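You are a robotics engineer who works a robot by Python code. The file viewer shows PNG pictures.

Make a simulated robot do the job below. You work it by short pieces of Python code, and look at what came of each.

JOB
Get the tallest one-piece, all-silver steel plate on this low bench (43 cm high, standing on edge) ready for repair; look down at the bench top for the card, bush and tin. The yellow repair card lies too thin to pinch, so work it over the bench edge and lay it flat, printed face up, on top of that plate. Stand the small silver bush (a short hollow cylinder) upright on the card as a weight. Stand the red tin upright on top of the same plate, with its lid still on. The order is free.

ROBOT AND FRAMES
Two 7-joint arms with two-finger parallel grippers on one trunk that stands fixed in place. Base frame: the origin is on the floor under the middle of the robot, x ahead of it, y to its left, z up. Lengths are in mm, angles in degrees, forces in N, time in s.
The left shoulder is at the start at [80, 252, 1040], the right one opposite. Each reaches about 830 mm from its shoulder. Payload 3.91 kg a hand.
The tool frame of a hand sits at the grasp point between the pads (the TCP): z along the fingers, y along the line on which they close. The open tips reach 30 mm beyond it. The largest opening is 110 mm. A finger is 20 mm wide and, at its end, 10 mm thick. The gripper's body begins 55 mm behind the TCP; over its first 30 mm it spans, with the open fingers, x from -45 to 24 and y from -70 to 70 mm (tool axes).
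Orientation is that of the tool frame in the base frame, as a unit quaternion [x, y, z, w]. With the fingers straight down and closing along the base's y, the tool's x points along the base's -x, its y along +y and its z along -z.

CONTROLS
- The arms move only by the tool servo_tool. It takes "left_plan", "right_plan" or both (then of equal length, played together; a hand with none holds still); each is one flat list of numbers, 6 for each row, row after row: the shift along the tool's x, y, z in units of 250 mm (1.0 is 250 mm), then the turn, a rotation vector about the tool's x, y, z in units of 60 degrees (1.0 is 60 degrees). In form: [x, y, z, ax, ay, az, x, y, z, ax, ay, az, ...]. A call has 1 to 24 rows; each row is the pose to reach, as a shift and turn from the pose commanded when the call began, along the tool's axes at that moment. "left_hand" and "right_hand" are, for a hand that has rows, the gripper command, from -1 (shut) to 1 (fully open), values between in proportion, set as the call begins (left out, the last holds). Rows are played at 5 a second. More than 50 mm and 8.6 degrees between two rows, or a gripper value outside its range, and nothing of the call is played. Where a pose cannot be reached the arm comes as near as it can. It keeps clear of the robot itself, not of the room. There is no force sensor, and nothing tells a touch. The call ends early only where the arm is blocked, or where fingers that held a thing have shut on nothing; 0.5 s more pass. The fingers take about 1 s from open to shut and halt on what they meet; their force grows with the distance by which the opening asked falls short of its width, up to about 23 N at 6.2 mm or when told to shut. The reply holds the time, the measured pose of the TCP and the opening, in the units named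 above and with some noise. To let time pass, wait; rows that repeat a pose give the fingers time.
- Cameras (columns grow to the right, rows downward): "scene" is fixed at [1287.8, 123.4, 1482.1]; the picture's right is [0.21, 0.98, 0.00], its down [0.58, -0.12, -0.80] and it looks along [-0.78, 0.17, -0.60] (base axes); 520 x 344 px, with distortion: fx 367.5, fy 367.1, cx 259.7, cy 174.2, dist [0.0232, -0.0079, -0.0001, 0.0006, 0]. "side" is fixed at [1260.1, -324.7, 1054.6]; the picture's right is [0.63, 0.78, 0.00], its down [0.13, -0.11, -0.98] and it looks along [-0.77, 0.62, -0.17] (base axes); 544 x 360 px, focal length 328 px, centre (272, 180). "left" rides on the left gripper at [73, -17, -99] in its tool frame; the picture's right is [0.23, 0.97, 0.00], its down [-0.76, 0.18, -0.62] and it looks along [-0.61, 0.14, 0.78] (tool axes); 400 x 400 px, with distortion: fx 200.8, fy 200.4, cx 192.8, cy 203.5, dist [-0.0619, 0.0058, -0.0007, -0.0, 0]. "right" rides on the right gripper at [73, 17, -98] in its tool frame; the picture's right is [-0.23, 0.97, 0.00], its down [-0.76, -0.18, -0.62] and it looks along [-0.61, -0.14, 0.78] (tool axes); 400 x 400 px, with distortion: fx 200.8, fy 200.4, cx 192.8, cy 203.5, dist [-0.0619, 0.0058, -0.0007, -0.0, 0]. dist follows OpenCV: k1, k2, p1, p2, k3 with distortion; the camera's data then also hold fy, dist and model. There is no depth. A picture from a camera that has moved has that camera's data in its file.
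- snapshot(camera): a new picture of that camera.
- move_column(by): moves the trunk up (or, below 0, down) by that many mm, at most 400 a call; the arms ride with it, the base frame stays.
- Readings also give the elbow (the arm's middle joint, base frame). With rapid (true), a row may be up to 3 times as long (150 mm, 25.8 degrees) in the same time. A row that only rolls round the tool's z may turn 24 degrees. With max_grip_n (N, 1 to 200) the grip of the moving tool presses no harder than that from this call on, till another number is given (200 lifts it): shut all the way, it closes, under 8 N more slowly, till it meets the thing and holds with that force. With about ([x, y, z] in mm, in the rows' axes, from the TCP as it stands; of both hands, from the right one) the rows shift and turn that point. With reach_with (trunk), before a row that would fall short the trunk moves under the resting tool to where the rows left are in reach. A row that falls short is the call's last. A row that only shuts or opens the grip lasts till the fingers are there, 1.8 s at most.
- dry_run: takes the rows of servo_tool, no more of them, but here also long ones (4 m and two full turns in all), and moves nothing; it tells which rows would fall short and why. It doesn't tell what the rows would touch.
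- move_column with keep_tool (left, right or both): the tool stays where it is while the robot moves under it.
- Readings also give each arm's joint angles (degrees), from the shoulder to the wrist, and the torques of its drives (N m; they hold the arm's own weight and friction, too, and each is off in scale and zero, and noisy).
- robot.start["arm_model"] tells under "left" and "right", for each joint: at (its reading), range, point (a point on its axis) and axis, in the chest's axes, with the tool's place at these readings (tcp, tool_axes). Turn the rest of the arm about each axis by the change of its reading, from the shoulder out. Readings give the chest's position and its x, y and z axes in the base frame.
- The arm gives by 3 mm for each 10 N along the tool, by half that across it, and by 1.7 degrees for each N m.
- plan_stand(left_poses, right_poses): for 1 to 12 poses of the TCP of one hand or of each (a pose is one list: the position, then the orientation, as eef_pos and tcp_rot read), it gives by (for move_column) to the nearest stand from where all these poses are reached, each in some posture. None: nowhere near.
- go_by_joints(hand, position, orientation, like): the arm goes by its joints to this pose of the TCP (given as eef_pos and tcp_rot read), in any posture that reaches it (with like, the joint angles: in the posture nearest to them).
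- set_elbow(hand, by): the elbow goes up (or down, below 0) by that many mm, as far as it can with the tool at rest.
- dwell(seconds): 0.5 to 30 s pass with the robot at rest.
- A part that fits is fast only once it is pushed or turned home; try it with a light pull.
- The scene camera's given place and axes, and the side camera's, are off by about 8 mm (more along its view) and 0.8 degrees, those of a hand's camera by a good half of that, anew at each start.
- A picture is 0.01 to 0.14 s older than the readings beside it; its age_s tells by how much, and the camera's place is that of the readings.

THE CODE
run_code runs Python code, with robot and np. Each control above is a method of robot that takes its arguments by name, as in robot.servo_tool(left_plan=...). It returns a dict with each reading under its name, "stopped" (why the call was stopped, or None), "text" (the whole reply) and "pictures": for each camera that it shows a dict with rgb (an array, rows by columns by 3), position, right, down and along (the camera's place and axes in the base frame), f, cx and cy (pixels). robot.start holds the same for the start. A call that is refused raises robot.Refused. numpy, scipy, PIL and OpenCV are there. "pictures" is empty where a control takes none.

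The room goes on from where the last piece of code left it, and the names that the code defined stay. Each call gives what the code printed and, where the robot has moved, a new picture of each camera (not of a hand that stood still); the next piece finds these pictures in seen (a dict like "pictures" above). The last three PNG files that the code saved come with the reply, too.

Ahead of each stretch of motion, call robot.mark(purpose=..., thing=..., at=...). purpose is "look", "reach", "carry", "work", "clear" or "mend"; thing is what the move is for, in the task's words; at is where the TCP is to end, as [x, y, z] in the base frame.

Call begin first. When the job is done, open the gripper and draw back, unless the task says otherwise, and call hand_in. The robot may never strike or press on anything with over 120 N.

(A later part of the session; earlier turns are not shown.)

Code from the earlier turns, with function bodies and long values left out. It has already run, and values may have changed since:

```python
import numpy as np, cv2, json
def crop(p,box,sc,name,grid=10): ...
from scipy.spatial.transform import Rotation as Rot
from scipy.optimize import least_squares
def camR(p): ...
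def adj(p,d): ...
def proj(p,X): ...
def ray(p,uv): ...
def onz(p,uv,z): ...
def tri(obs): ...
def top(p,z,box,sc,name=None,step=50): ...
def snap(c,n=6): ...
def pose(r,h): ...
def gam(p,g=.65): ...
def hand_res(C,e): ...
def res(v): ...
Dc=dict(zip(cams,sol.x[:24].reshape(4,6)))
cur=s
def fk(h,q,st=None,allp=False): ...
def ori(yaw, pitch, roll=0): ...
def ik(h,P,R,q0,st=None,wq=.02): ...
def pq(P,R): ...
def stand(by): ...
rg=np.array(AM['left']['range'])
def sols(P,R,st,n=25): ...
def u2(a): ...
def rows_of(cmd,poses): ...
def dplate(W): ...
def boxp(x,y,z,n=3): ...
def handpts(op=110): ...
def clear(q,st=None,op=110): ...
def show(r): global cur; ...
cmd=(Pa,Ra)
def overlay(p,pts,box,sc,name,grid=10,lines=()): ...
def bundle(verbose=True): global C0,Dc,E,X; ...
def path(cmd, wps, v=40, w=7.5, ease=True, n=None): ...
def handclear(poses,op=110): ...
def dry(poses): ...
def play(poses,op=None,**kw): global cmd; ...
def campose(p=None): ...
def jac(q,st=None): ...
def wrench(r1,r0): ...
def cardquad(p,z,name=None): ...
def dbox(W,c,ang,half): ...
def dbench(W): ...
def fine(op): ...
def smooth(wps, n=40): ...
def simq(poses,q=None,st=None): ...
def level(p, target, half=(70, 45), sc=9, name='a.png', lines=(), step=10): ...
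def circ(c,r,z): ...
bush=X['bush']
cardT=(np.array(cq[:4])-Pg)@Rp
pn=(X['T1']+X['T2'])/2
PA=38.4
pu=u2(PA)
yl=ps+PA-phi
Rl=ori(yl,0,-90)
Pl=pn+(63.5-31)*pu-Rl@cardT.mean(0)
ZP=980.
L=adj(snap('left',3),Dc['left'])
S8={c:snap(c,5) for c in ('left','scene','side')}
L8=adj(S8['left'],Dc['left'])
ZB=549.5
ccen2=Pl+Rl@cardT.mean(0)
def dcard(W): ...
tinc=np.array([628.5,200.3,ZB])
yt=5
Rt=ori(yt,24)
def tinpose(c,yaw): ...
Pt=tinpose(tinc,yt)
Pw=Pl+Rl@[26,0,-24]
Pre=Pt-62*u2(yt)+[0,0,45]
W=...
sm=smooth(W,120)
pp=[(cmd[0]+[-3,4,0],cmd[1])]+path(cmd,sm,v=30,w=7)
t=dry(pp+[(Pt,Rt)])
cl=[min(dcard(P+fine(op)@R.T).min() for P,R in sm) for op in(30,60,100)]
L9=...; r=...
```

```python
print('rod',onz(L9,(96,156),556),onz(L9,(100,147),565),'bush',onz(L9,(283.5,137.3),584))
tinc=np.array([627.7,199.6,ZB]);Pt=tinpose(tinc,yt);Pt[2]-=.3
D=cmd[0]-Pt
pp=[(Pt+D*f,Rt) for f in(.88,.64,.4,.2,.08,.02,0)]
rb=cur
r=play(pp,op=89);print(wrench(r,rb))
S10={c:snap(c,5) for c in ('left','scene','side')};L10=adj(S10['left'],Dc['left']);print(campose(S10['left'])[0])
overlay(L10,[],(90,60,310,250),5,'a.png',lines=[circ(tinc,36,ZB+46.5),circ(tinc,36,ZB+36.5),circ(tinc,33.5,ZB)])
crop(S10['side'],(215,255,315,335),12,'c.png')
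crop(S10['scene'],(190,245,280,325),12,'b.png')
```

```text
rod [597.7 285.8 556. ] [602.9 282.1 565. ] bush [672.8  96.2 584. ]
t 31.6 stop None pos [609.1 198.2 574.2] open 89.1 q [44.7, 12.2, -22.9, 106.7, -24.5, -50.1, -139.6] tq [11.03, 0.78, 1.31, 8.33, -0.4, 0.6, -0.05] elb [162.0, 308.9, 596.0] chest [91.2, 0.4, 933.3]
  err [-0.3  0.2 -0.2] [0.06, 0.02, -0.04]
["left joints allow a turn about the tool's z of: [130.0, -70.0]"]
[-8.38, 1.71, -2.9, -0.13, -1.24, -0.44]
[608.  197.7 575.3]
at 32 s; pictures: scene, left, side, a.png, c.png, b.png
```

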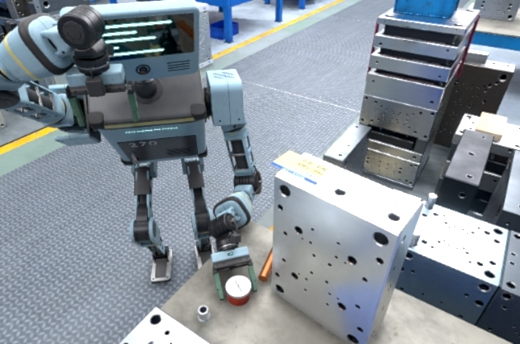

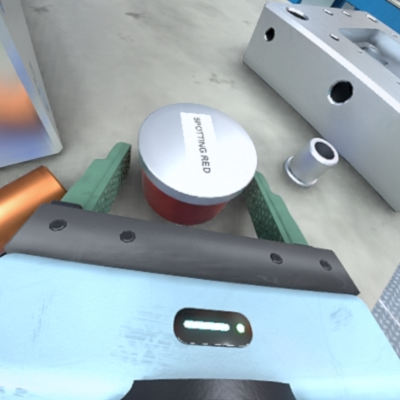

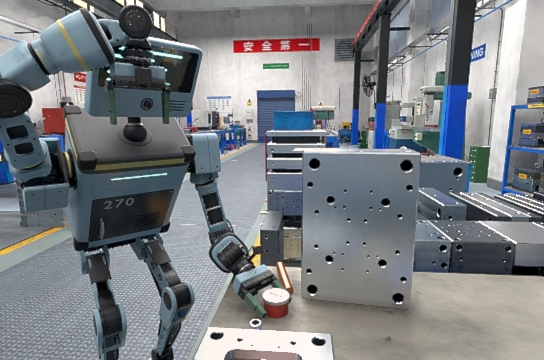

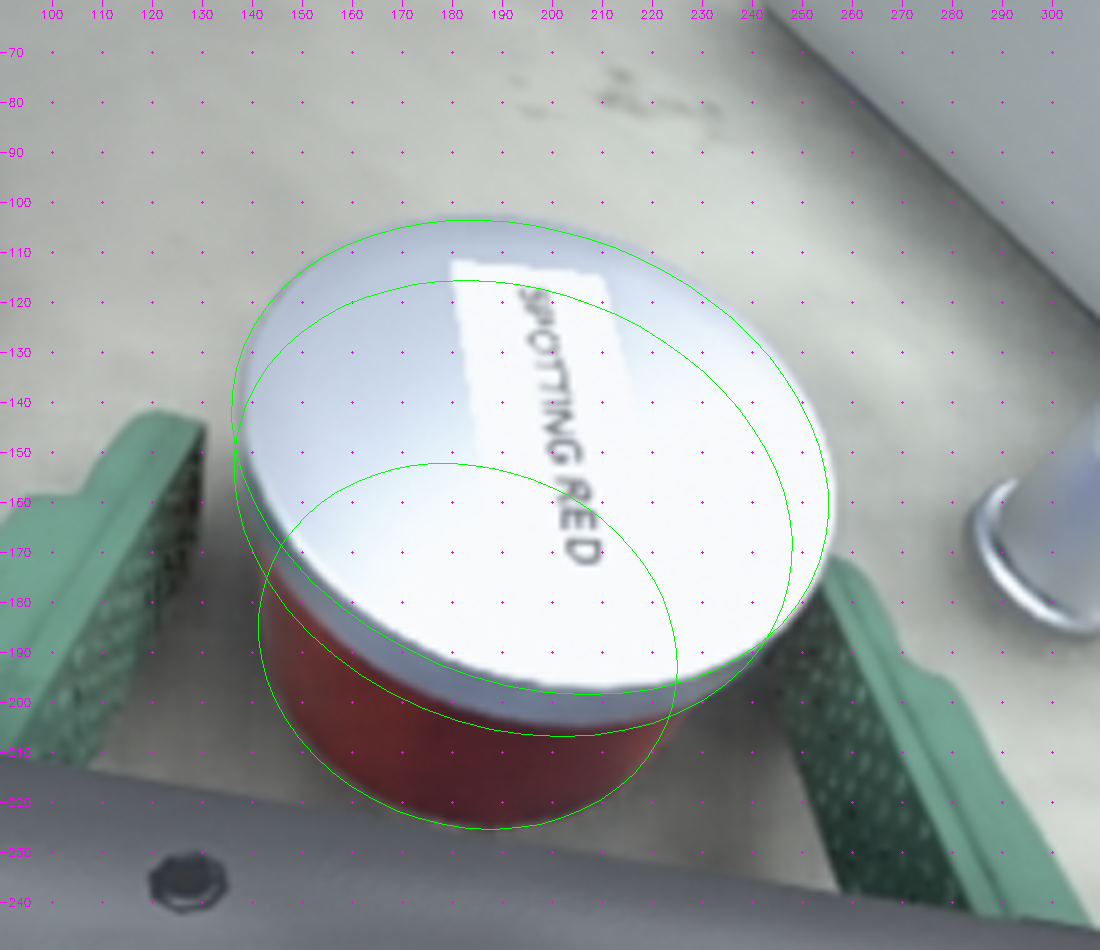

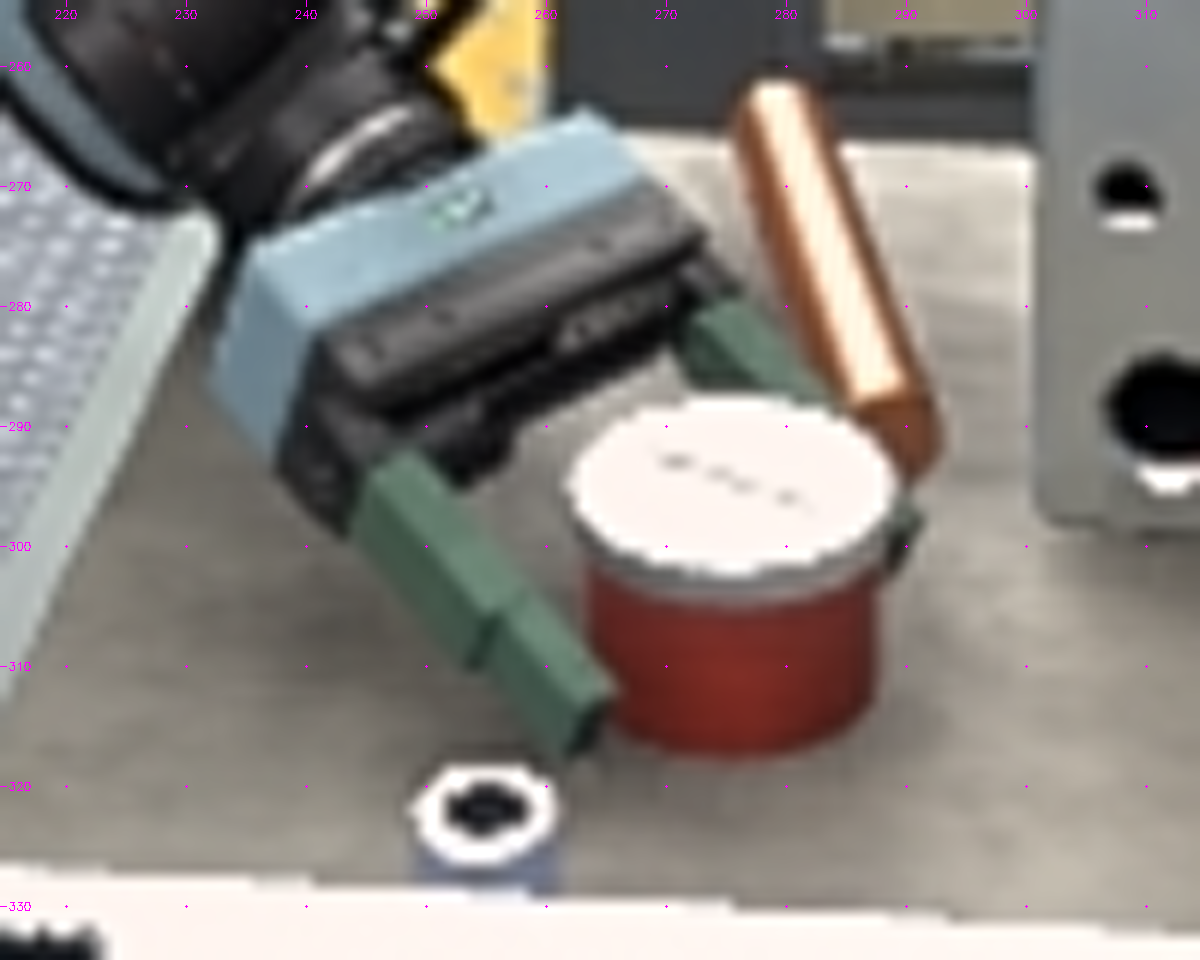

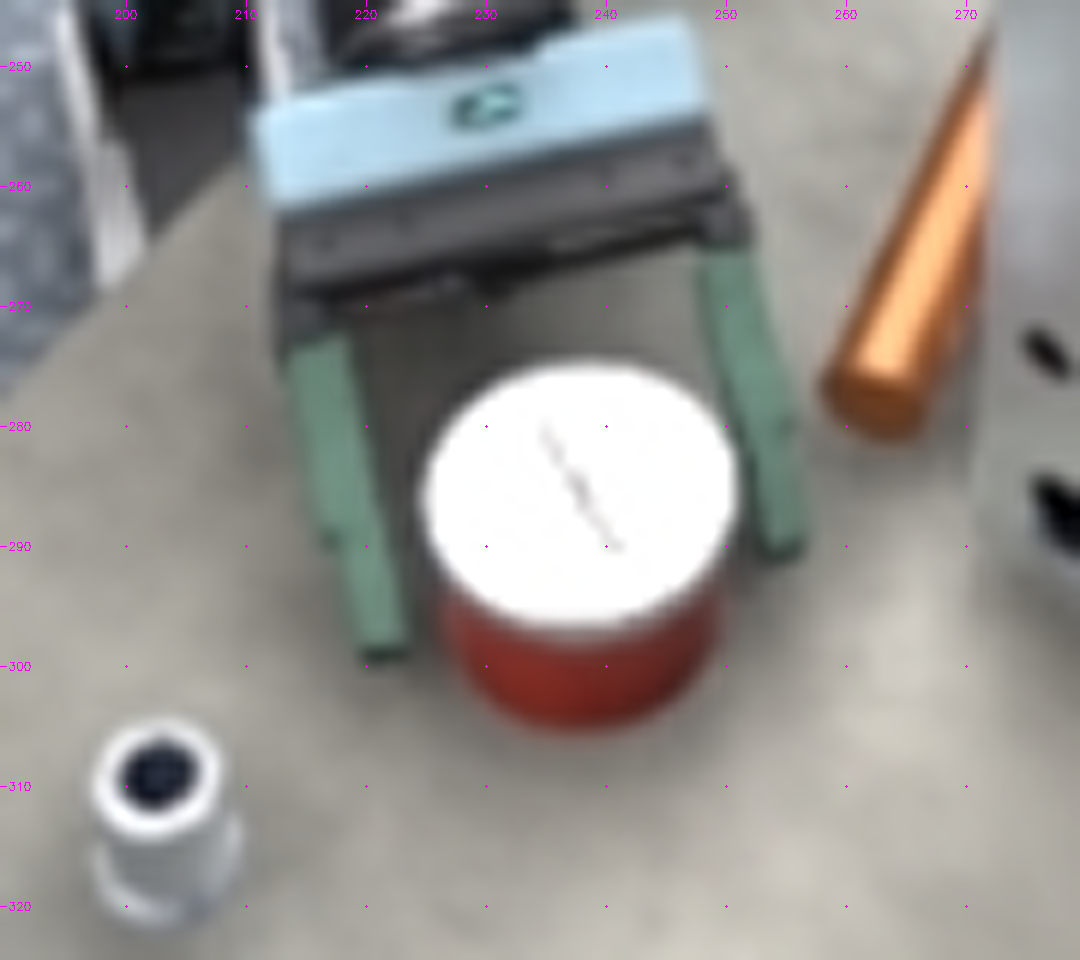

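```python
Pt=Pt+1.5*u2(yt)
r=play([(Pt,Rt)]*2,op=0,max_grip_n=16)
S11={c:snap(c,5) for c in ('left','scene','side')};L11=adj(S11['left'],Dc['left']);print(campose(S11['left'])[0])
overlay(L11,[],(90,60,350,250),5,'a.png',lines=[circ(tinc,36,ZB+46.5),circ(tinc,33.5,ZB),circ(bush,14.5,584),circ(bush,17.5,556)])
crop(S11['side'],(235,270,305,330),14,'c.png')
tinL=pn+212*pu;tinL[2]=ZP
for ylt in(10,20):
    Ptl=tinL+Rot.from_euler('z',ylt-yt,degrees=True).apply(Pt-tinc)
    W=[[*cmd[0],yt,24,0],[603,190,640,yt,24,0],[595,185,900,yt,24,0],[606,215,1025,yt+1,24,0],[660,335,1058,(yt+ylt)/2,24,0],[*(Ptl+[0,0,28]),ylt,24,0]]
    pp=path(cmd,smooth(W,80),v=40,w=7);print(ylt,Ptl,len(pp),dry(pp+[(Ptl,ori(ylt,24))]))
    for (P,R),q in zip(pp,simq(pp)):
        H=P+fine(68)@R.T;print(P,round(dcard(H).min()),round(dplate(H).min()),round(clear(q[:7],None,0)[1]),q)
```

```text
t 32.5 stop None pos [610.4 198.3 574.2] open 67.8 q [45.1, 12.1, -22.9, 106.3, -24.5, -50.1, -139.6] tq [11.17, -0.06, 1.17, 7.94, -0.42, 0.69, -0.02] elb [162.9, 307.5, 596.8] chest [91.1, 0.4, 933.3]
  err [-0.5  0.2 -0.2] [0.07, -0.14, -0.04]
["left joints allow a turn about the tool's z of: [130.0, -70.0]"]
[611.4 197.7 574.7]
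10 [ 738.9  475.6 1004.9] 20 every row is in reach
[608.1 195.1 594. ] 259 51 166 [  45.7   12.2  -23.2  109.5  -23.2  -53.6 -141.2    0.   165.8  311.   596.9]
[603.5 190.4 633.4] 225 55 173 [  47.6   12.   -23.5  115.3  -20.8  -60.7 -144.4    0.   176.5  310.2  598.9]
[601.2 188.8 673.2] 191 56 176 [  50.6   11.7  -23.3  120.   -18.3  -67.7 -147.5    0.   193.3  308.4  602.7]
[599.4 187.6 713.1] 159 58 178 [  54.4   11.   -22.9  123.9  -16.1  -74.8 -150.5    0.   214.7  304.2  608.6]
[597.8 186.6 753. ] 128 59 180 [  59.1    9.8  -22.4  126.9  -14.2  -82.  -153.2    0.   240.3  297.7  617.7]
[596.5 185.8 793. ] 101 59 181 [  64.6    8.3  -21.7  128.8  -12.5  -89.2 -155.7    0.   269.2  289.7  631.1]
[595.6 185.3 832.9] 84 60 182 [  70.8    6.7  -20.9  129.7  -11.   -96.1 -158.     0.   300.   280.9  649.6]
[595.1 185.1 872.9] 80 60 183 [  77.5    5.1  -19.8  129.6   -9.6 -102.5 -160.     0.   330.8  271.8  673.6]
[595.1 185.4 912.8] 59 60 174 [  84.5    3.6  -18.7  128.3   -8.3 -108.1 -161.8    0.   359.6  263.5  702.7]
[596.8 190.2 952.5] 56 55 157 [  91.5    2.6  -16.9  126.    -6.8 -112.7 -163.4    0.   384.6  258.7  735.5]
[600.1 199.2 991.2] 53 46 165 [  97.    -3.5  -11.   122.7  -11.1 -115.  -172.     0.1  400.6  226.3  764.1]
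[ 606.5  216.4 1026.2] 52 38 145 [ 102.5   -1.3   -9.   119.1   -8.2 -115.  -172.     5.3  415.   240.   792.8]
[ 620.5  249.5 1043.1] 50 42 121 [ 106.3    3.5   -6.5  114.8   -2.7 -115.  -172.     1.5  422.6  269.1  813.7]
[ 636.4  285.  1052.4] 52 51 97 [ 108.3    8.5   -4.5  110.5    2.6 -112.7 -172.     0.   423.4  299.2  825.8]
[ 653.1  320.9 1057.4] 56 56 72 [ 109.3   13.6   -3.4  105.9    7.5 -108.8 -172.     0.   419.8  329.2  833.8]
[ 671.   356.6 1057.6] 57 56 48 [ 109.9   18.7   -3.1  100.8   12.1 -103.9 -172.     0.   413.   357.7  839.6]
[ 689.8  391.8 1054.9] 56 54 31 [ 110.4   23.7   -3.9   95.    16.4  -98.3 -172.     0.   404.2  384.4  846. ]
[ 709.2  426.2 1049.1] 50 48 22 [ 111.2   28.6   -5.9   88.7   20.7  -92.  -172.     0.   394.   408.8  853.5]
[ 729.   459.5 1039.3] 40 38 23 [ 112.2   33.2   -9.3   81.7   25.1  -85.  -172.     0.   383.   430.6  862.3]
[ 738.9  475.6 1032.9] 34 32 27 [ 112.9   35.4  -11.7   78.1   27.4  -81.2 -172.     0.   377.6  440.3  867.4]
20 [ 739.7  472.7 1004.9] 20 every row is in reach
[608.1 195.2 593.9] 259 51 166 [  45.7   12.2  -23.2  109.5  -23.2  -53.6 -141.2    0.   165.8  311.   596.9]
[603.5 190.4 633.2] 225 55 173 [  47.6   12.   -23.5  115.3  -20.8  -60.6 -144.4    0.   176.4  310.2  598.9]
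[601.3 188.8 672.9] 191 56 176 [  50.6   11.7  -23.3  120.   -18.3  -67.6 -147.5    0.   193.2  308.4  602.7]
[599.4 187.6 712.7] 159 58 178 [  54.4   11.   -22.9  123.9  -16.1  -74.8 -150.4    0.   214.5  304.2  608.5]
[597.8 186.6 752.6] 128 59 180 [  59.1    9.8  -22.4  126.8  -14.2  -82.  -153.2    0.   240.   297.8  617.6]
[596.5 185.9 792.4] 101 59 181 [  64.5    8.4  -21.7  128.8  -12.5  -89.1 -155.7    0.   268.8  289.9  630.8]
[595.6 185.3 832.2] 84 60 182 [  70.7    6.8  -20.9  129.7  -11.   -96.  -158.     0.   299.5  281.   649.2]
[595.1 185.1 872.1] 81 60 183 [  77.4    5.1  -19.9  129.6   -9.6 -102.4 -160.     0.   330.2  272.   673.1]
[595.1 185.3 911.9] 59 60 175 [  84.3    3.6  -18.7  128.4   -8.4 -108.  -161.7    0.   359.   263.7  702. ]
[596.8 190.  951.4] 56 55 158 [  91.4    2.6  -16.9  126.1   -6.8 -112.6 -163.4    0.   384.   258.8  734.6]
[600.  198.9 990.1] 53 47 164 [  96.9   -3.3  -11.2  122.8  -10.8 -115.  -171.7    0.   400.3  227.7  763.3]
[ 606.2  215.5 1025.4] 52 39 146 [ 102.4   -1.4   -9.1  119.2   -8.3 -115.  -172.     5.2  414.6  239.2  792. ]
[ 620.   248.4 1042.6] 50 41 124 [ 106.2    2.8   -6.8  114.9   -4.7 -115.  -172.     2.1  422.5  264.8  812.9]
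[ 635.7  283.7 1052.1] 51 51 102 [ 108.3    7.    -5.   110.5   -1.7 -113.1 -172.     0.   424.5  290.3  825.5]
[ 652.4  319.5 1057.3] 55 56 79 [ 109.5   11.1   -3.7  105.9    0.7 -109.6 -172.     0.   423.   314.4  833.3]
[ 670.4  355.  1057.6] 56 56 56 [ 110.1   14.9   -2.8  101.     2.8 -105.3 -172.     0.   419.2  336.4  838.4]
[ 689.4  389.9 1055. ] 56 54 35 [ 110.6   18.3   -2.4   95.4    4.4 -100.4 -172.     0.   414.6  355.8  843.3]
[ 709.2  424.  1049.1] 50 48 16 [ 111.2   21.4   -2.5   89.3    5.7  -94.9 -172.     0.   409.8  372.4  848.3]
[ 729.5  456.9 1039.3] 41 38 1 [ 111.8   23.9   -2.9   82.6    6.6  -89.  -172.     0.   405.3  385.9  853.3]
[ 739.7  472.7 1032.9] 35 32 -4 [ 112.1   25.    -3.2   79.1    7.   -85.8 -172.     0.   403.3  391.5  855.8]
at 33 s; pictures: scene, left, side, a.png, c.png
```

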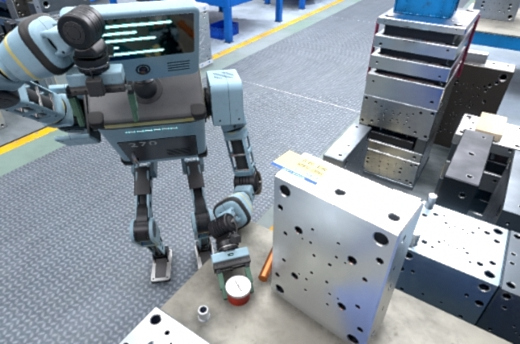

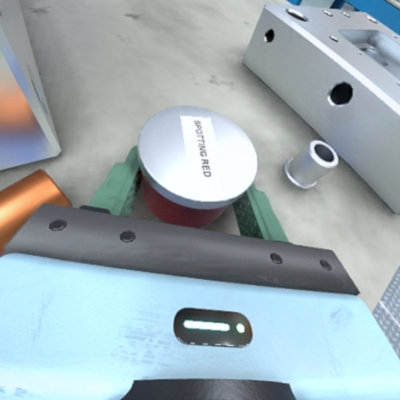

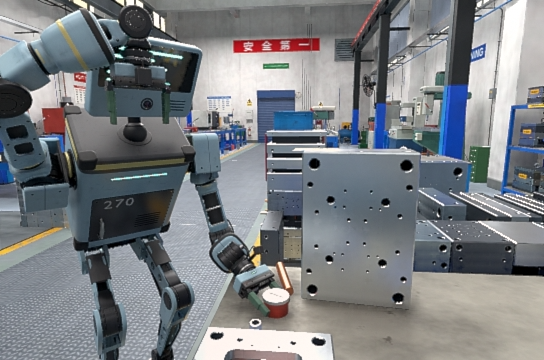

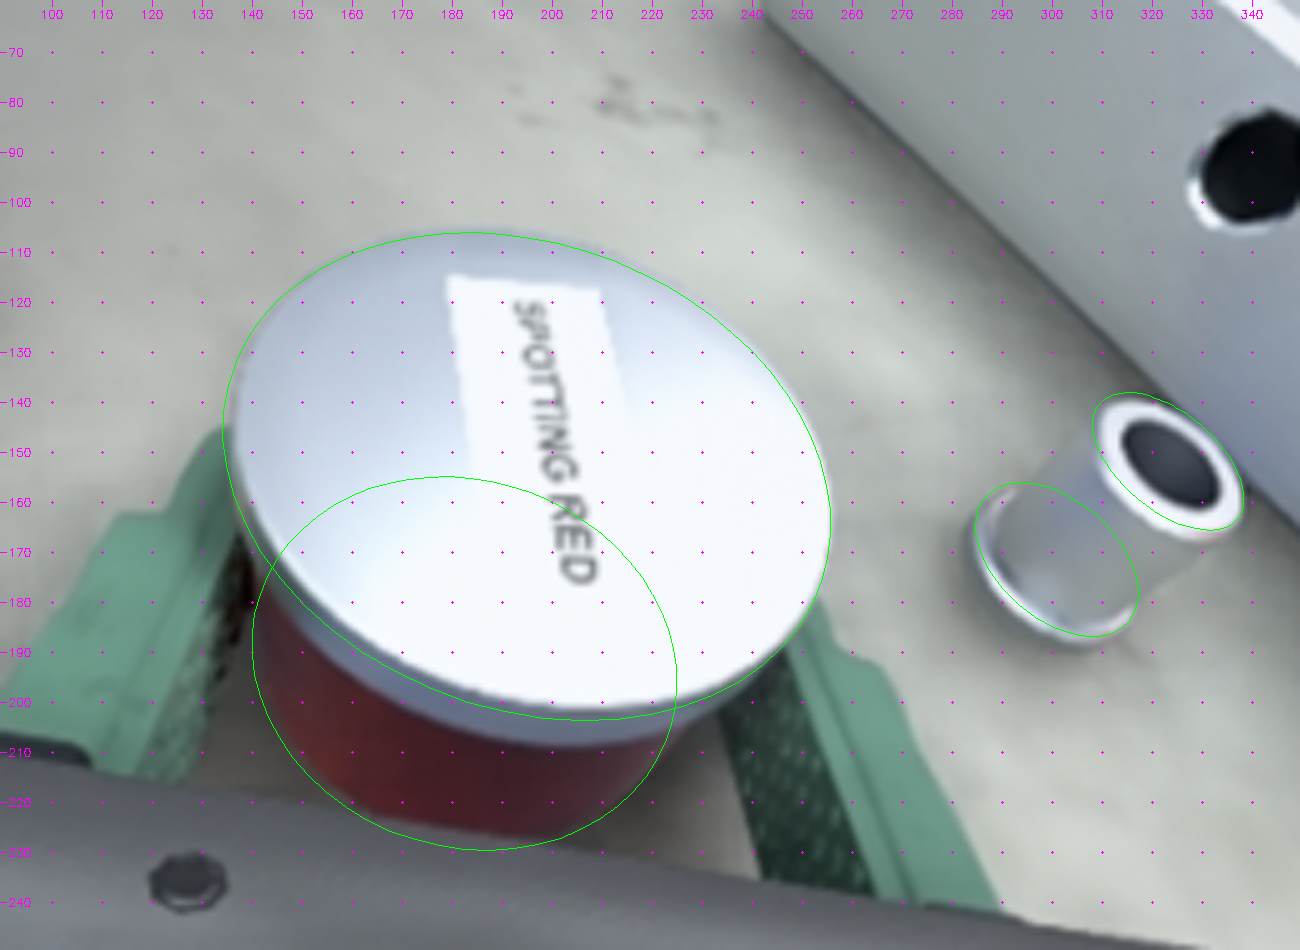

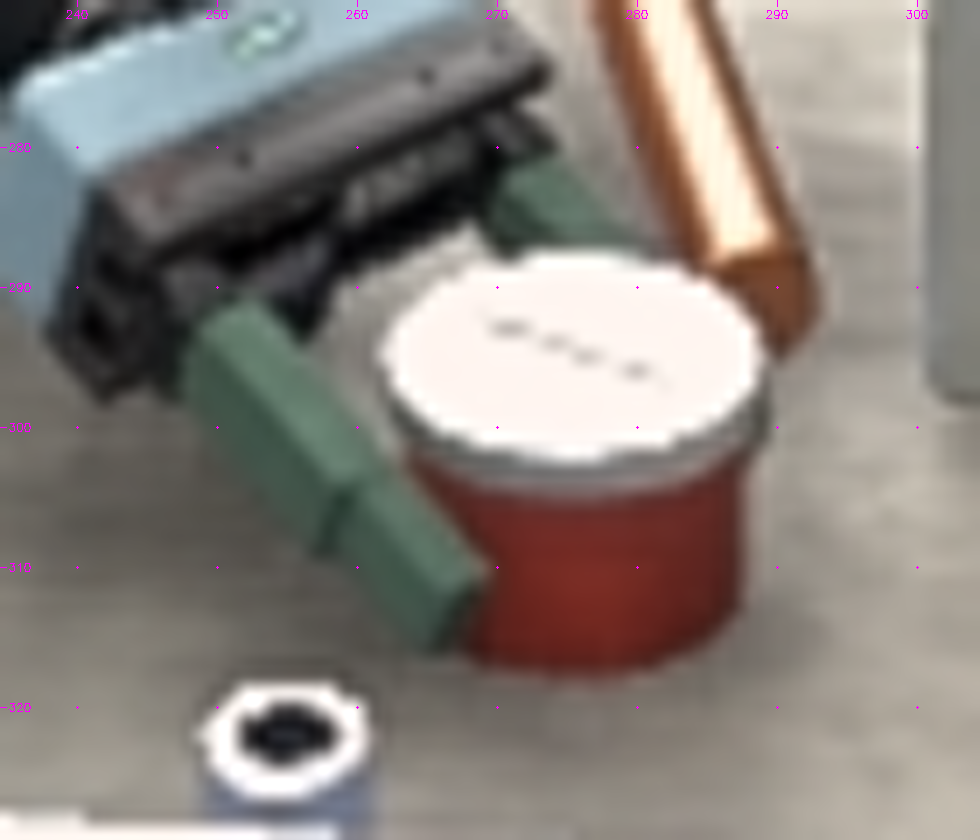

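```python
def armclear(q,st=None):
    pts=fk('left',q,st,True)[2];A=np.vstack([np.linspace(pts[3],pts[4],4),np.linspace(pts[4],pts[5],12)]);return round(dplate(A).min()),round(dcard(A).min())
qn=np.array(cur['left_joint angles'])
def elbow_to(q,dz):
    P,R,pts=fk('left',q,None,True);z=pts[3][2]+dz
    def f(x):
        p,r,pt=fk('left',x,None,True);return np.r_[p-P,np.degrees(Rot.from_matrix(r.T@R).as_rotvec())*3,(pt[3][2]-z)*.3]
    return least_squares(f,q+[3,3,-5,0,0,0,3],bounds=(rg[:,0],rg[:,1])).x
for ym,ylt,dz in((-15,0,0),(-25,-5,0),(5,10,100),(5,10,150),(0,5,150)):
    Ptl=tinL+Rot.from_euler('z',ylt-yt,degrees=True).apply(Pt-tinc)
    W=[[*cmd[0],yt,24,0],[603,190,640,yt,24,0],[598,175,900,ym,24,0],[615,205,1025,ym,24,0],[660,335,1052,(ym+ylt)/2,24,0],[*(Ptl+[0,0,28]),ylt,24,0]]
    pp=path(cmd,smooth(W,80),v=40,w=7)+[(Ptl,ori(ylt,24))];print(ym,ylt,dz)
    Qs=simq(pp,elbow_to(qn,dz) if dz else qn)
    for (P,R),q in list(zip(pp,Qs))[::-3][::-1]: print('  ',P,round(dplate(P+fine(68)@R.T).min()),armclear(q[:7]),q)
```

```text
-15 0 0
   [608.1 195.5 593.2] 50 (221, 364) [  45.6   12.2  -23.1  109.4  -23.2  -53.5 -141.1    0.   165.5  311.2  596.9]
   [600.7 184.4 707.2] 63 (228, 278) [  54.1   12.9  -23.   123.6  -12.4  -72.3 -151.2    0.   212.3  315.5  609.9]
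   [598.5 176.9 821.8] 66 (209, 197) [  69.4   15.5  -18.2  130.1    9.9  -87.2 -160.7    0.   289.4  332.2  652.5]
   [599.6 177.6 936.6] 59 (171, 162) [  89.    13.5  -14.2  127.    22.1 -102.3 -162.5    0.   370.7  322.9  728.6]
   [ 621.4  221.5 1033.8] 49 (130, 109) [ 105.5   14.8   -8.6  114.8   29.1 -107.9 -166.5    0.   412.3  332.9  812.9]
   [ 657.4  328.7 1051.9] 51 (92, 84) [ 108.2   25.    -4.3  103.4   33.  -101.4 -172.     0.   398.4  391.   835.7]
   [ 708.8  431.  1044.9] 44 (104, 125) [ 112.6   41.5  -16.    86.    44.2  -82.6 -172.     0.   357.9  466.9  871.4]
   [ 738.7  478.5 1004.9] 4 (108, 127) [ 114.8   50.8  -31.1   77.7   53.   -66.8 -170.4    0.   327.5  500.6  886.6]
-25 -5 0
   [608.1 195.5 593.2] 50 (221, 364) [  45.6   12.2  -23.1  109.4  -23.2  -53.5 -141.1    0.   165.5  311.2  596.9]
   [600.7 184.4 707.4] 63 (225, 276) [  54.2   14.2  -22.8  123.9  -10.1  -71.5 -151.7    0.   212.4  322.5  611.4]
   [598.5 176.9 822.3] 56 (190, 180) [  69.7   20.6  -16.7  129.4   21.5  -82.5 -163.3    0.   286.8  361.2  661.1]
   [599.7 177.7 937.2] 48 (153, 137) [  89.3   20.1  -13.1  125.1   37.   -95.5 -164.3    0.   363.8  360.6  736.9]
   [ 621.7  222.2 1034. ] 39 (115, 94) [ 105.7   21.5   -9.2  112.3   44.2 -101.4 -167.7    0.   402.2  369.8  818.7]
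   [ 657.8  329.6 1051.9] 51 (97, 101) [ 108.8   32.5   -8.2  100.9   46.8  -95.  -172.     0.   380.7  427.8  845.6]
   [ 709.   432.2 1044.9] 44 (130, 149) [ 118.    50.9  -29.9   83.5   59.9  -73.  -172.     0.   328.2  501.4  899.5]
   [ 738.7  480.  1004.9] 4 (122, 137) [ 135.3   61.1  -68.1   75.1   75.5  -50.9 -170.2    0.   289.9  530.2  948.5]
5 10 100
   [608.1 195.5 593.1] 50 (199, 352) [ 74.8  39.2 -67.2 109.4 -18.2 -68.5 -98.    0.  272.9 441.2 700.7]
   [600.8 184.4 706.8] 61 (188, 278) [  83.4   40.1  -62.5  123.    -5.4  -82.3 -107.6    0.   302.7  446.6  732.3]
   [598.5 176.9 821.1] 68 (163, 208) [  95.4   37.1  -55.5  128.6    8.5  -95.5 -115.2    0.   346.6  433.3  774.7]
   [599.5 177.5 935.4] 68 (141, 145) [ 109.3   32.4  -47.6  125.9   21.7 -105.7 -121.8    0.   387.4  411.8  835.4]
   [ 620.9  220.1 1033.2] 43 (122, 108) [ 120.2   33.   -39.9  115.2   31.8 -105.7 -131.4    0.   395.7  417.3  893.3]
   [ 656.7  326.9 1051.9] 51 (116, 111) [ 118.9   42.5  -33.6  105.6   36.8  -95.2 -142.2    0.   362.9  465.1  895.2]
   [ 708.5  428.6 1044.9] 44 (102, 118) [ 117.9   46.8  -31.1   89.1   39.2  -81.6 -154.4    0.   345.7  484.2  895. ]
   [ 738.9  475.6 1004.9] 4 (88, 106) [ 114.    48.   -30.5   81.    39.6  -71.9 -159.2    0.   338.6  489.4  880.5]
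5 10 150
   [608.1 195.5 593.1] 50 (176, 316) [ 90.9  41.9 -87.6 109.4 -14.3 -72.3 -84.2   0.  314.8 452.5 752.5]
   [600.8 184.4 706.8] 61 (166, 247) [100.2  44.1 -82.1 123.   -0.7 -83.1 -93.5   0.  333.5 462.9 794.9]
   [598.5 176.9 821.1] 68 (150, 179) [ 111.6   43.   -73.8  128.6   15.4  -92.5 -100.8    0.   358.5  458.2  844.8]
   [599.5 177.5 935.4] 68 (139, 130) [ 123.7   40.2  -64.6  125.9   31.2  -99.  -108.     0.   377.7  446.7  903.2]
   [ 620.9  220.1 1033.2] 43 (137, 128) [ 132.8   41.9  -57.2  115.2   42.2  -97.  -119.7    0.   370.   455.7  949.3]
   [ 656.7  326.9 1051.9] 51 (139, 134) [ 131.7   51.7  -53.7  105.6   46.3  -86.1 -132.1    0.   330.9  498.6  944.7]
   [ 708.5  428.6 1044.9] 44 (121, 133) [ 129.9   55.2  -52.8   89.1   48.7  -73.1 -145.4    0.   316.1  511.9  937.7]
   [ 738.9  475.6 1004.9] 4 (98, 113) [ 125.7   56.   -53.2   81.    49.   -63.8 -150.3    0.   313.2  514.8  922.5]
0 5 150
   [608.1 195.5 593.1] 50 (176, 316) [ 90.9  41.9 -87.6 109.4 -14.3 -72.3 -84.3   0.  314.8 452.5 752.5]
   [600.8 184.4 707. ] 61 (167, 247) [100.3  44.6 -82.2 123.1  -0.6 -82.  -93.7   0.  332.2 465.  796.2]
   [598.5 176.9 821.4] 70 (154, 178) [ 112.    45.4  -74.1  129.3   16.8  -87.4 -102.2    0.   350.7  469.   849.3]
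   [599.6 177.5 936. ] 70 (143, 134) [ 124.5   43.4  -65.2  126.7   34.1  -92.6 -109.9    0.   366.8  461.4  907.7]
   [ 621.2  220.8 1033.5] 45 (144, 135) [ 133.6   44.9  -58.1  115.7   46.2  -90.9 -122.     0.   358.6  469.3  951.8]
   [ 657.   327.8 1051.9] 51 (143, 140) [ 132.5   54.2  -54.8  105.3   51.2  -80.7 -135.4    0.   319.9  508.1  946.8]
   [ 708.6  429.8 1044.9] 44 (128, 142) [ 130.7   57.   -54.    88.1   54.8  -68.9 -150.3    0.   307.8  518.3  940.1]
   [ 738.7  477.  1004.9] 4 (107, 121) [ 126.5   57.5  -54.4   79.6   55.8  -60.1 -156.4    0.   306.4  520.   925.4]
at 33 s; pictures: none, as the robot has not moved
```

```python
ym,ylt=-17,0;Rtl=ori(ylt,24)
Ptl=tinL+Rot.from_euler('z',ylt-yt,degrees=True).apply(Pt-tinc)
W=[[*cmd[0],yt,24,0],[603,190,640,yt,24,0],[598,175,900,ym,24,0],[615,205,1025,ym,24,0],[660,335,1052,(ym+ylt)/2,24,0],[*(Ptl+[0,0,24]),ylt,24,0]]
pp=[(cmd[0]+[0,0,6],cmd[1])]+path(cmd,smooth(W,80),v=36,w=7);t=dry(pp+[(Ptl,Rtl)]);print(len(pp),t)
k=max(i for i,(P,R) in enumerate(pp) if P[1]<300)+1
if t.startswith('every'):
    robot.mark(purpose='carry',thing='red tin',at=Ptl.round().tolist())
    r=play(pp[:k]);rest=pp[k:]
    print(dry(rest+[(Ptl,Rtl)]))
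    for (P,R),q in zip(rest+[(Ptl,Rtl)],simq(rest+[(Ptl,Rtl)])): print('  ',P,armclear(q[:7]),q)
    S12={c:snap(c,4) for c in ('left',)};L12=adj(S12['left'],Dc['left'])
    top(L12,ZP,(500,900,250,620),2.4,'a.png',20)
```

```text
24 every row is in reach
t 36.5 stop None pos [ 641.1  280.2 1047.3] open 65.5 q [111.6, 36.5, -20.3, 108.3, 46.9, -93.4, -157.1] tq [19.98, 2.49, 4.61, 1.43, -0.64, 1.11, -0.08] elb [377.2, 442.9, 858.8] chest [91.4, 0.3, 932.9]
  err [1.4 1.8 0.1] [0.25, 0.13, -0.14]
["left joints allow a turn about the tool's z of: [20.0, -220.0]"]
every row is in reach
   [ 650.8  311.2 1051. ] (110, 109) [ 111.6   38.5  -19.1  105.2   46.8  -92.  -159.2    0.   368.5  451.7  862.4]
   [ 663.7  343.6 1051.9] (108, 113) [ 111.6   40.2  -18.1  101.1   46.7  -89.9 -162.1    0.   362.5  460.   864.7]
   [ 678.5  375.1 1050.6] (106, 117) [ 111.8   41.5  -17.5   96.4   46.5  -87.3 -165.3    0.   358.   466.   867. ]
   [ 694.5  405.9 1047.4] (105, 122) [ 112.2   42.3  -17.3   91.1   46.   -84.3 -168.6    0.   355.3  469.7  869.7]
   [ 711.6  435.7 1041.8] (106, 127) [ 112.8   42.7  -17.3   85.2   45.5  -81.  -172.     0.   354.4  471.4  872.8]
   [ 729.5  464.5 1033.8] (116, 136) [ 116.2   47.1  -25.4   78.6   49.9  -73.6 -172.     0.   342.2  487.3  889.5]
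   [ 738.7  478.5 1028.9] (120, 139) [ 118.6   49.1  -30.9   75.1   52.7  -69.5 -172.     0.   336.5  494.   899.5]
   [ 738.7  478.5 1004.9] (108, 126) [ 114.6   50.5  -30.4   77.7   52.7  -67.2 -170.7    0.   328.5  499.7  885.2]
at 36 s; pictures: scene, left, side, a.png
```

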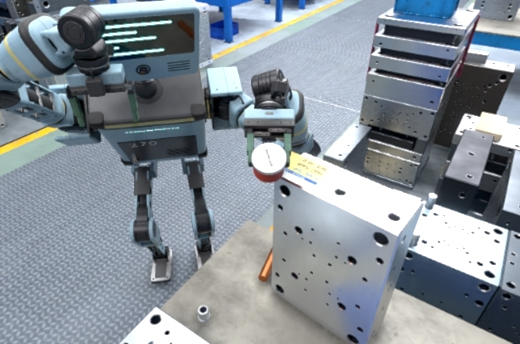

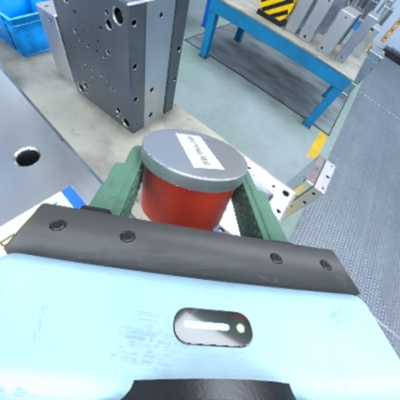

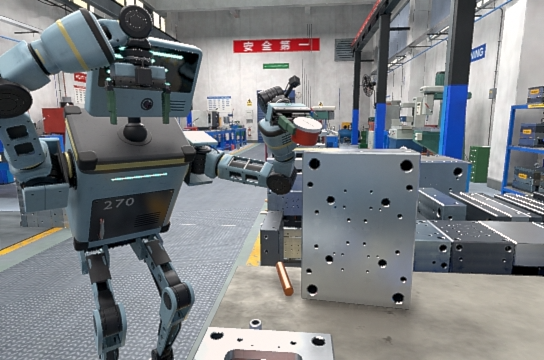

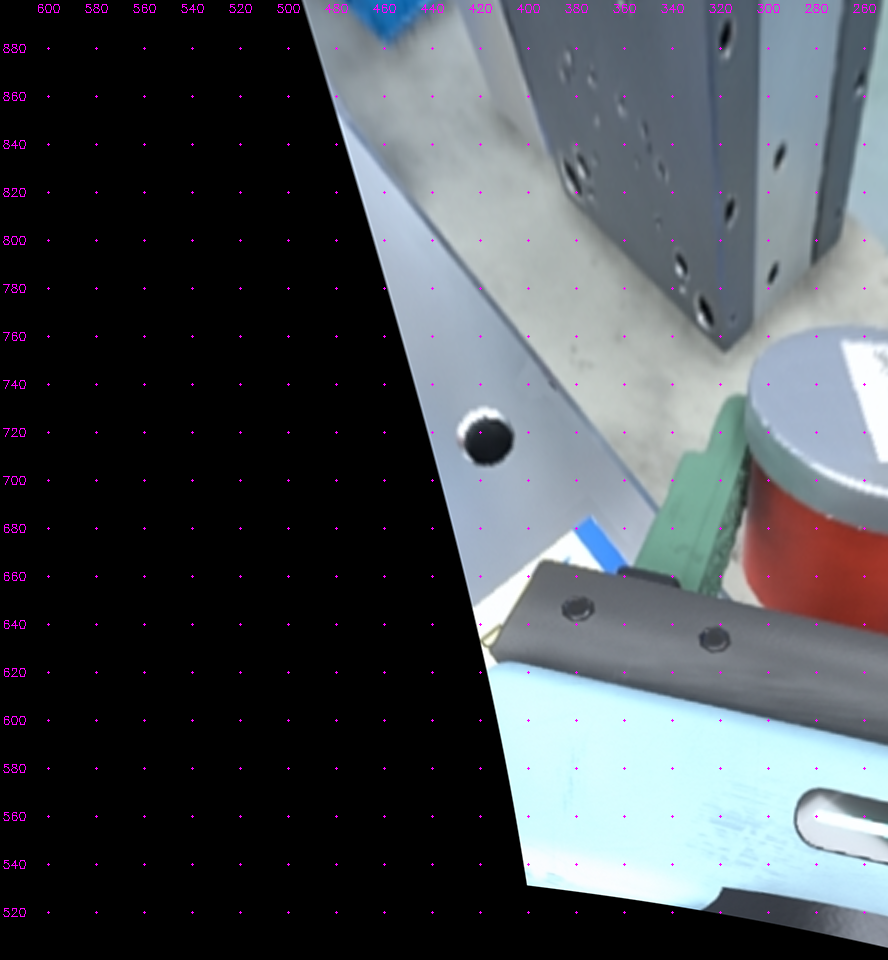

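```python
S12={c:snap(c,6) for c in ('left','scene','side')};L12=adj(S12['left'],Dc['left'])
crop(L12,(120,115,270,245),8,'a.png')
crop(S12['side'],(270,95,335,160),15,'b.png',5)
crop(S12['scene'],(235,125,305,195),14,'c.png',5)
```

```text
at 36 s; pictures: a.png, b.png, c.png
```

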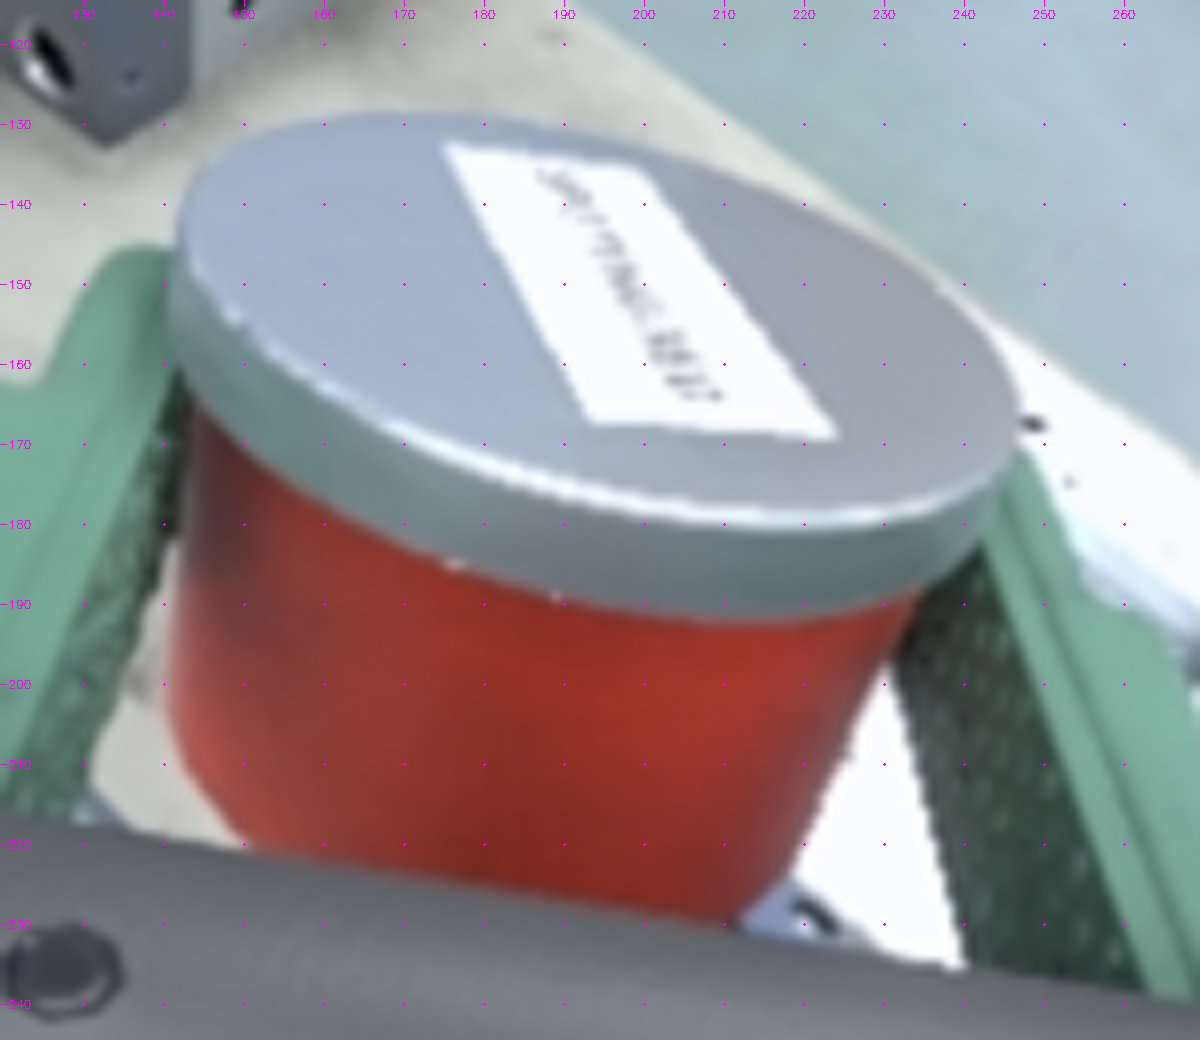

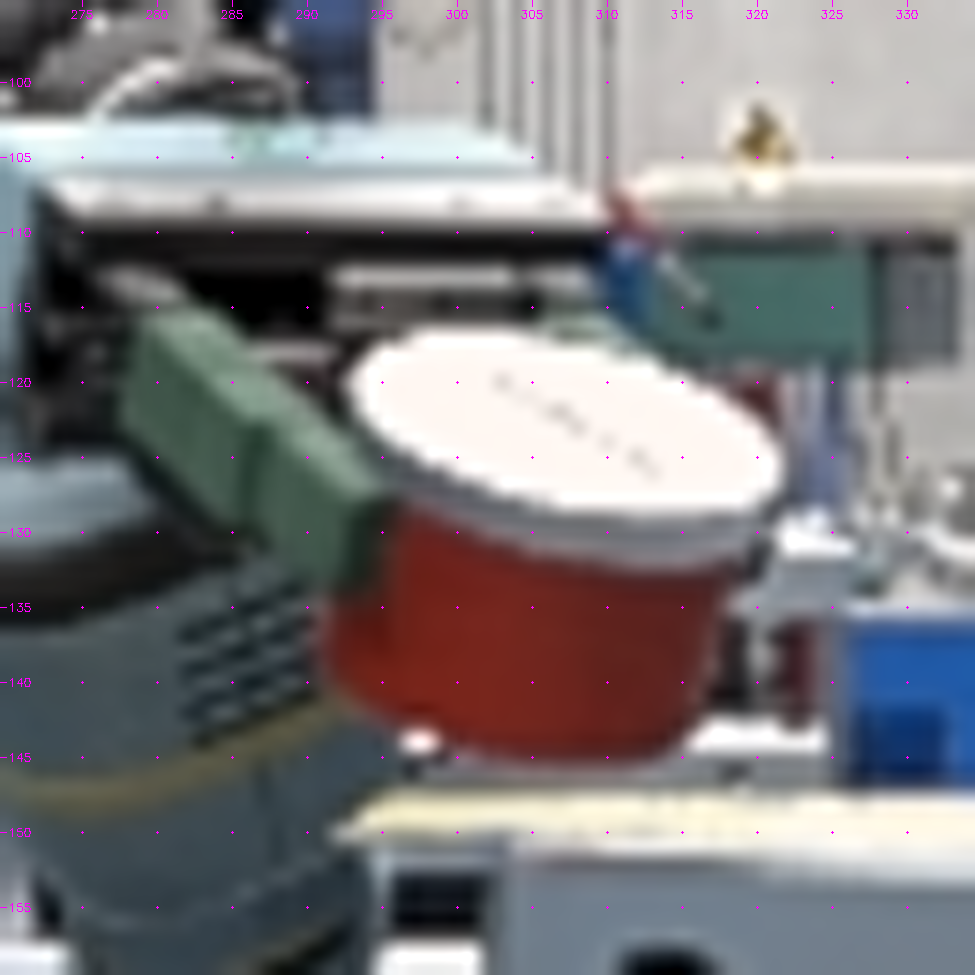

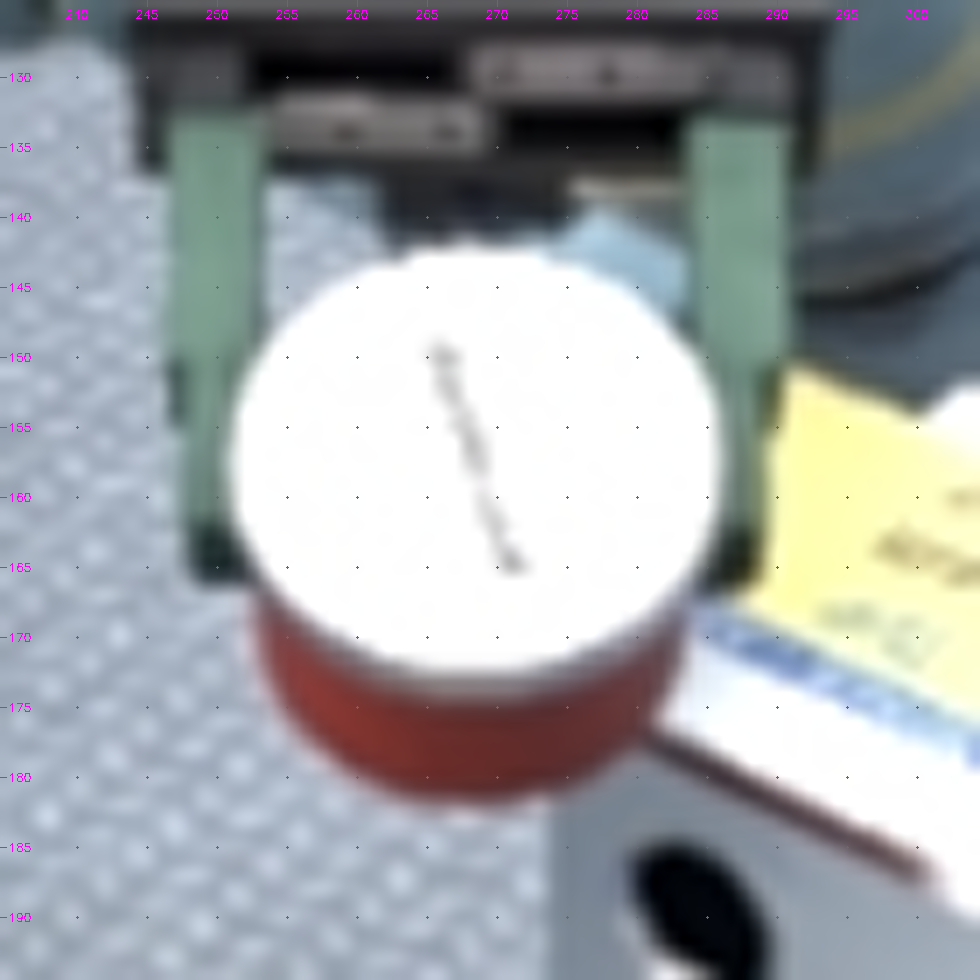

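```python
def toolcam(p):
    P,R=campose(p);q=adj(p,Dc['left']);q['position']=R.T@(q['position']-P)
    for k in('right','down','along'): q[k]=R.T@q[k]
    return q
TC=toolcam(S12['left'])
rimtop=[(141.5,145),(146,136),(155,130.5),(170,128.2),(190,130.6),(210,136),(230,145),(241,153.5),(247,166),(244,174),(235,178.8),(218,180.8),(200,179.6),(180,174),(160,164),(149,155.8)]
rimbot=[(144,165),(152,173.5),(165,181),(176,185.5),(189,189.6),(200,191.6),(212,192.4),(225,191),(235,188),(242,182.5)]
bot=[(141,205),(144,213),(150,220),(213,229),(217,224.5)]
def tinframe(v): return np.array(v[:3]),Rot.from_rotvec(np.radians([0,v[3],v[4]])).as_matrix()
def tcirc(v,r,h,n=240):
    c,R=tinframe(v);a=np.linspace(0,2*np.pi,n);return c+np.c_[np.full(n,h),r*np.cos(a),r*np.sin(a)]@R.T
def dpoly(U,pts):
    out=[]
    for p in np.array(pts,float):
        a,b=U[:-1],U[1:];d=b-a;t=np.clip(((p-a)*d).sum(1)/(d*d).sum(1),0,1);e=p-a-t[:,None]*d;i=np.argmin((e*e).sum(1))
        out.append((e[i,0]*d[i,1]-e[i,1]*d[i,0])/np.linalg.norm(d[i]))
    return out
for RL in(35,35.5,36):
    f=lambda v:np.r_[dpoly(proj(TC,tcirc(v,RL,0)),rimtop),dpoly(proj(TC,tcirc(v,RL,-v[5])),rimbot),dpoly(proj(TC,tcirc(v,v[7],-v[6])),bot)]
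    o=least_squares(f,[20,0,25,0,0,9,46,33]);print(RL,o.x,np.abs(o.fun).max())
    if RL==35.5: tv=o.x
overlay(TC,[[a,b,30] for a in(-9.5,9.5) for b in(-33,33)],(120,115,270,245),7,'a.png',lines=[tcirc(tv,35.5,0),tcirc(tv,35.5,-tv[5]),tcirc(tv,tv[7],-tv[6])])
P,R=pose(cur,'left')
Ls=[P+c@R.T for c in(tcirc(tv,35.5,0),tcirc(tv,tv[7],-tv[6]))]
overlay(adj(S12['side'],Dc['side']),[P+R@[a,b,30] for a in(-9.5,9.5) for b in(33,43)],(255,85,335,160),12,'b.png',5,lines=Ls)
overlay(adj(S12['scene'],Dc['scene']),[P+R@[a,b,30] for a in(-9.5,9.5) for b in(-43,43)]+[P+R@[-45,b,-58] for b in(-17,17)]+[P+R@[-24,b,-55] for b in(-55,55)],(235,110,305,195),12,'c.png',5,lines=Ls)
print(tinframe(tv))
```

```text
35 [18.9  0.6 20.   0.5 -0.3  7.9 47.1 32.2] 0.8603574716022321
35.5 [18.1  0.8 21.7  0.5 -0.3  8.1 47.8 32.7] 0.8603565029393446
36 [17.4  1.  23.5  0.5 -0.3  8.2 48.5 33.1] 0.8603573802310877
(array([18.1,  0.8, 21.7]), array([[ 1.,  0.,  0.],
       [-0.,  1., -0.],
       [-0., -0.,  1.]]))
at 36 s; pictures: a.png, b.png, c.png
```

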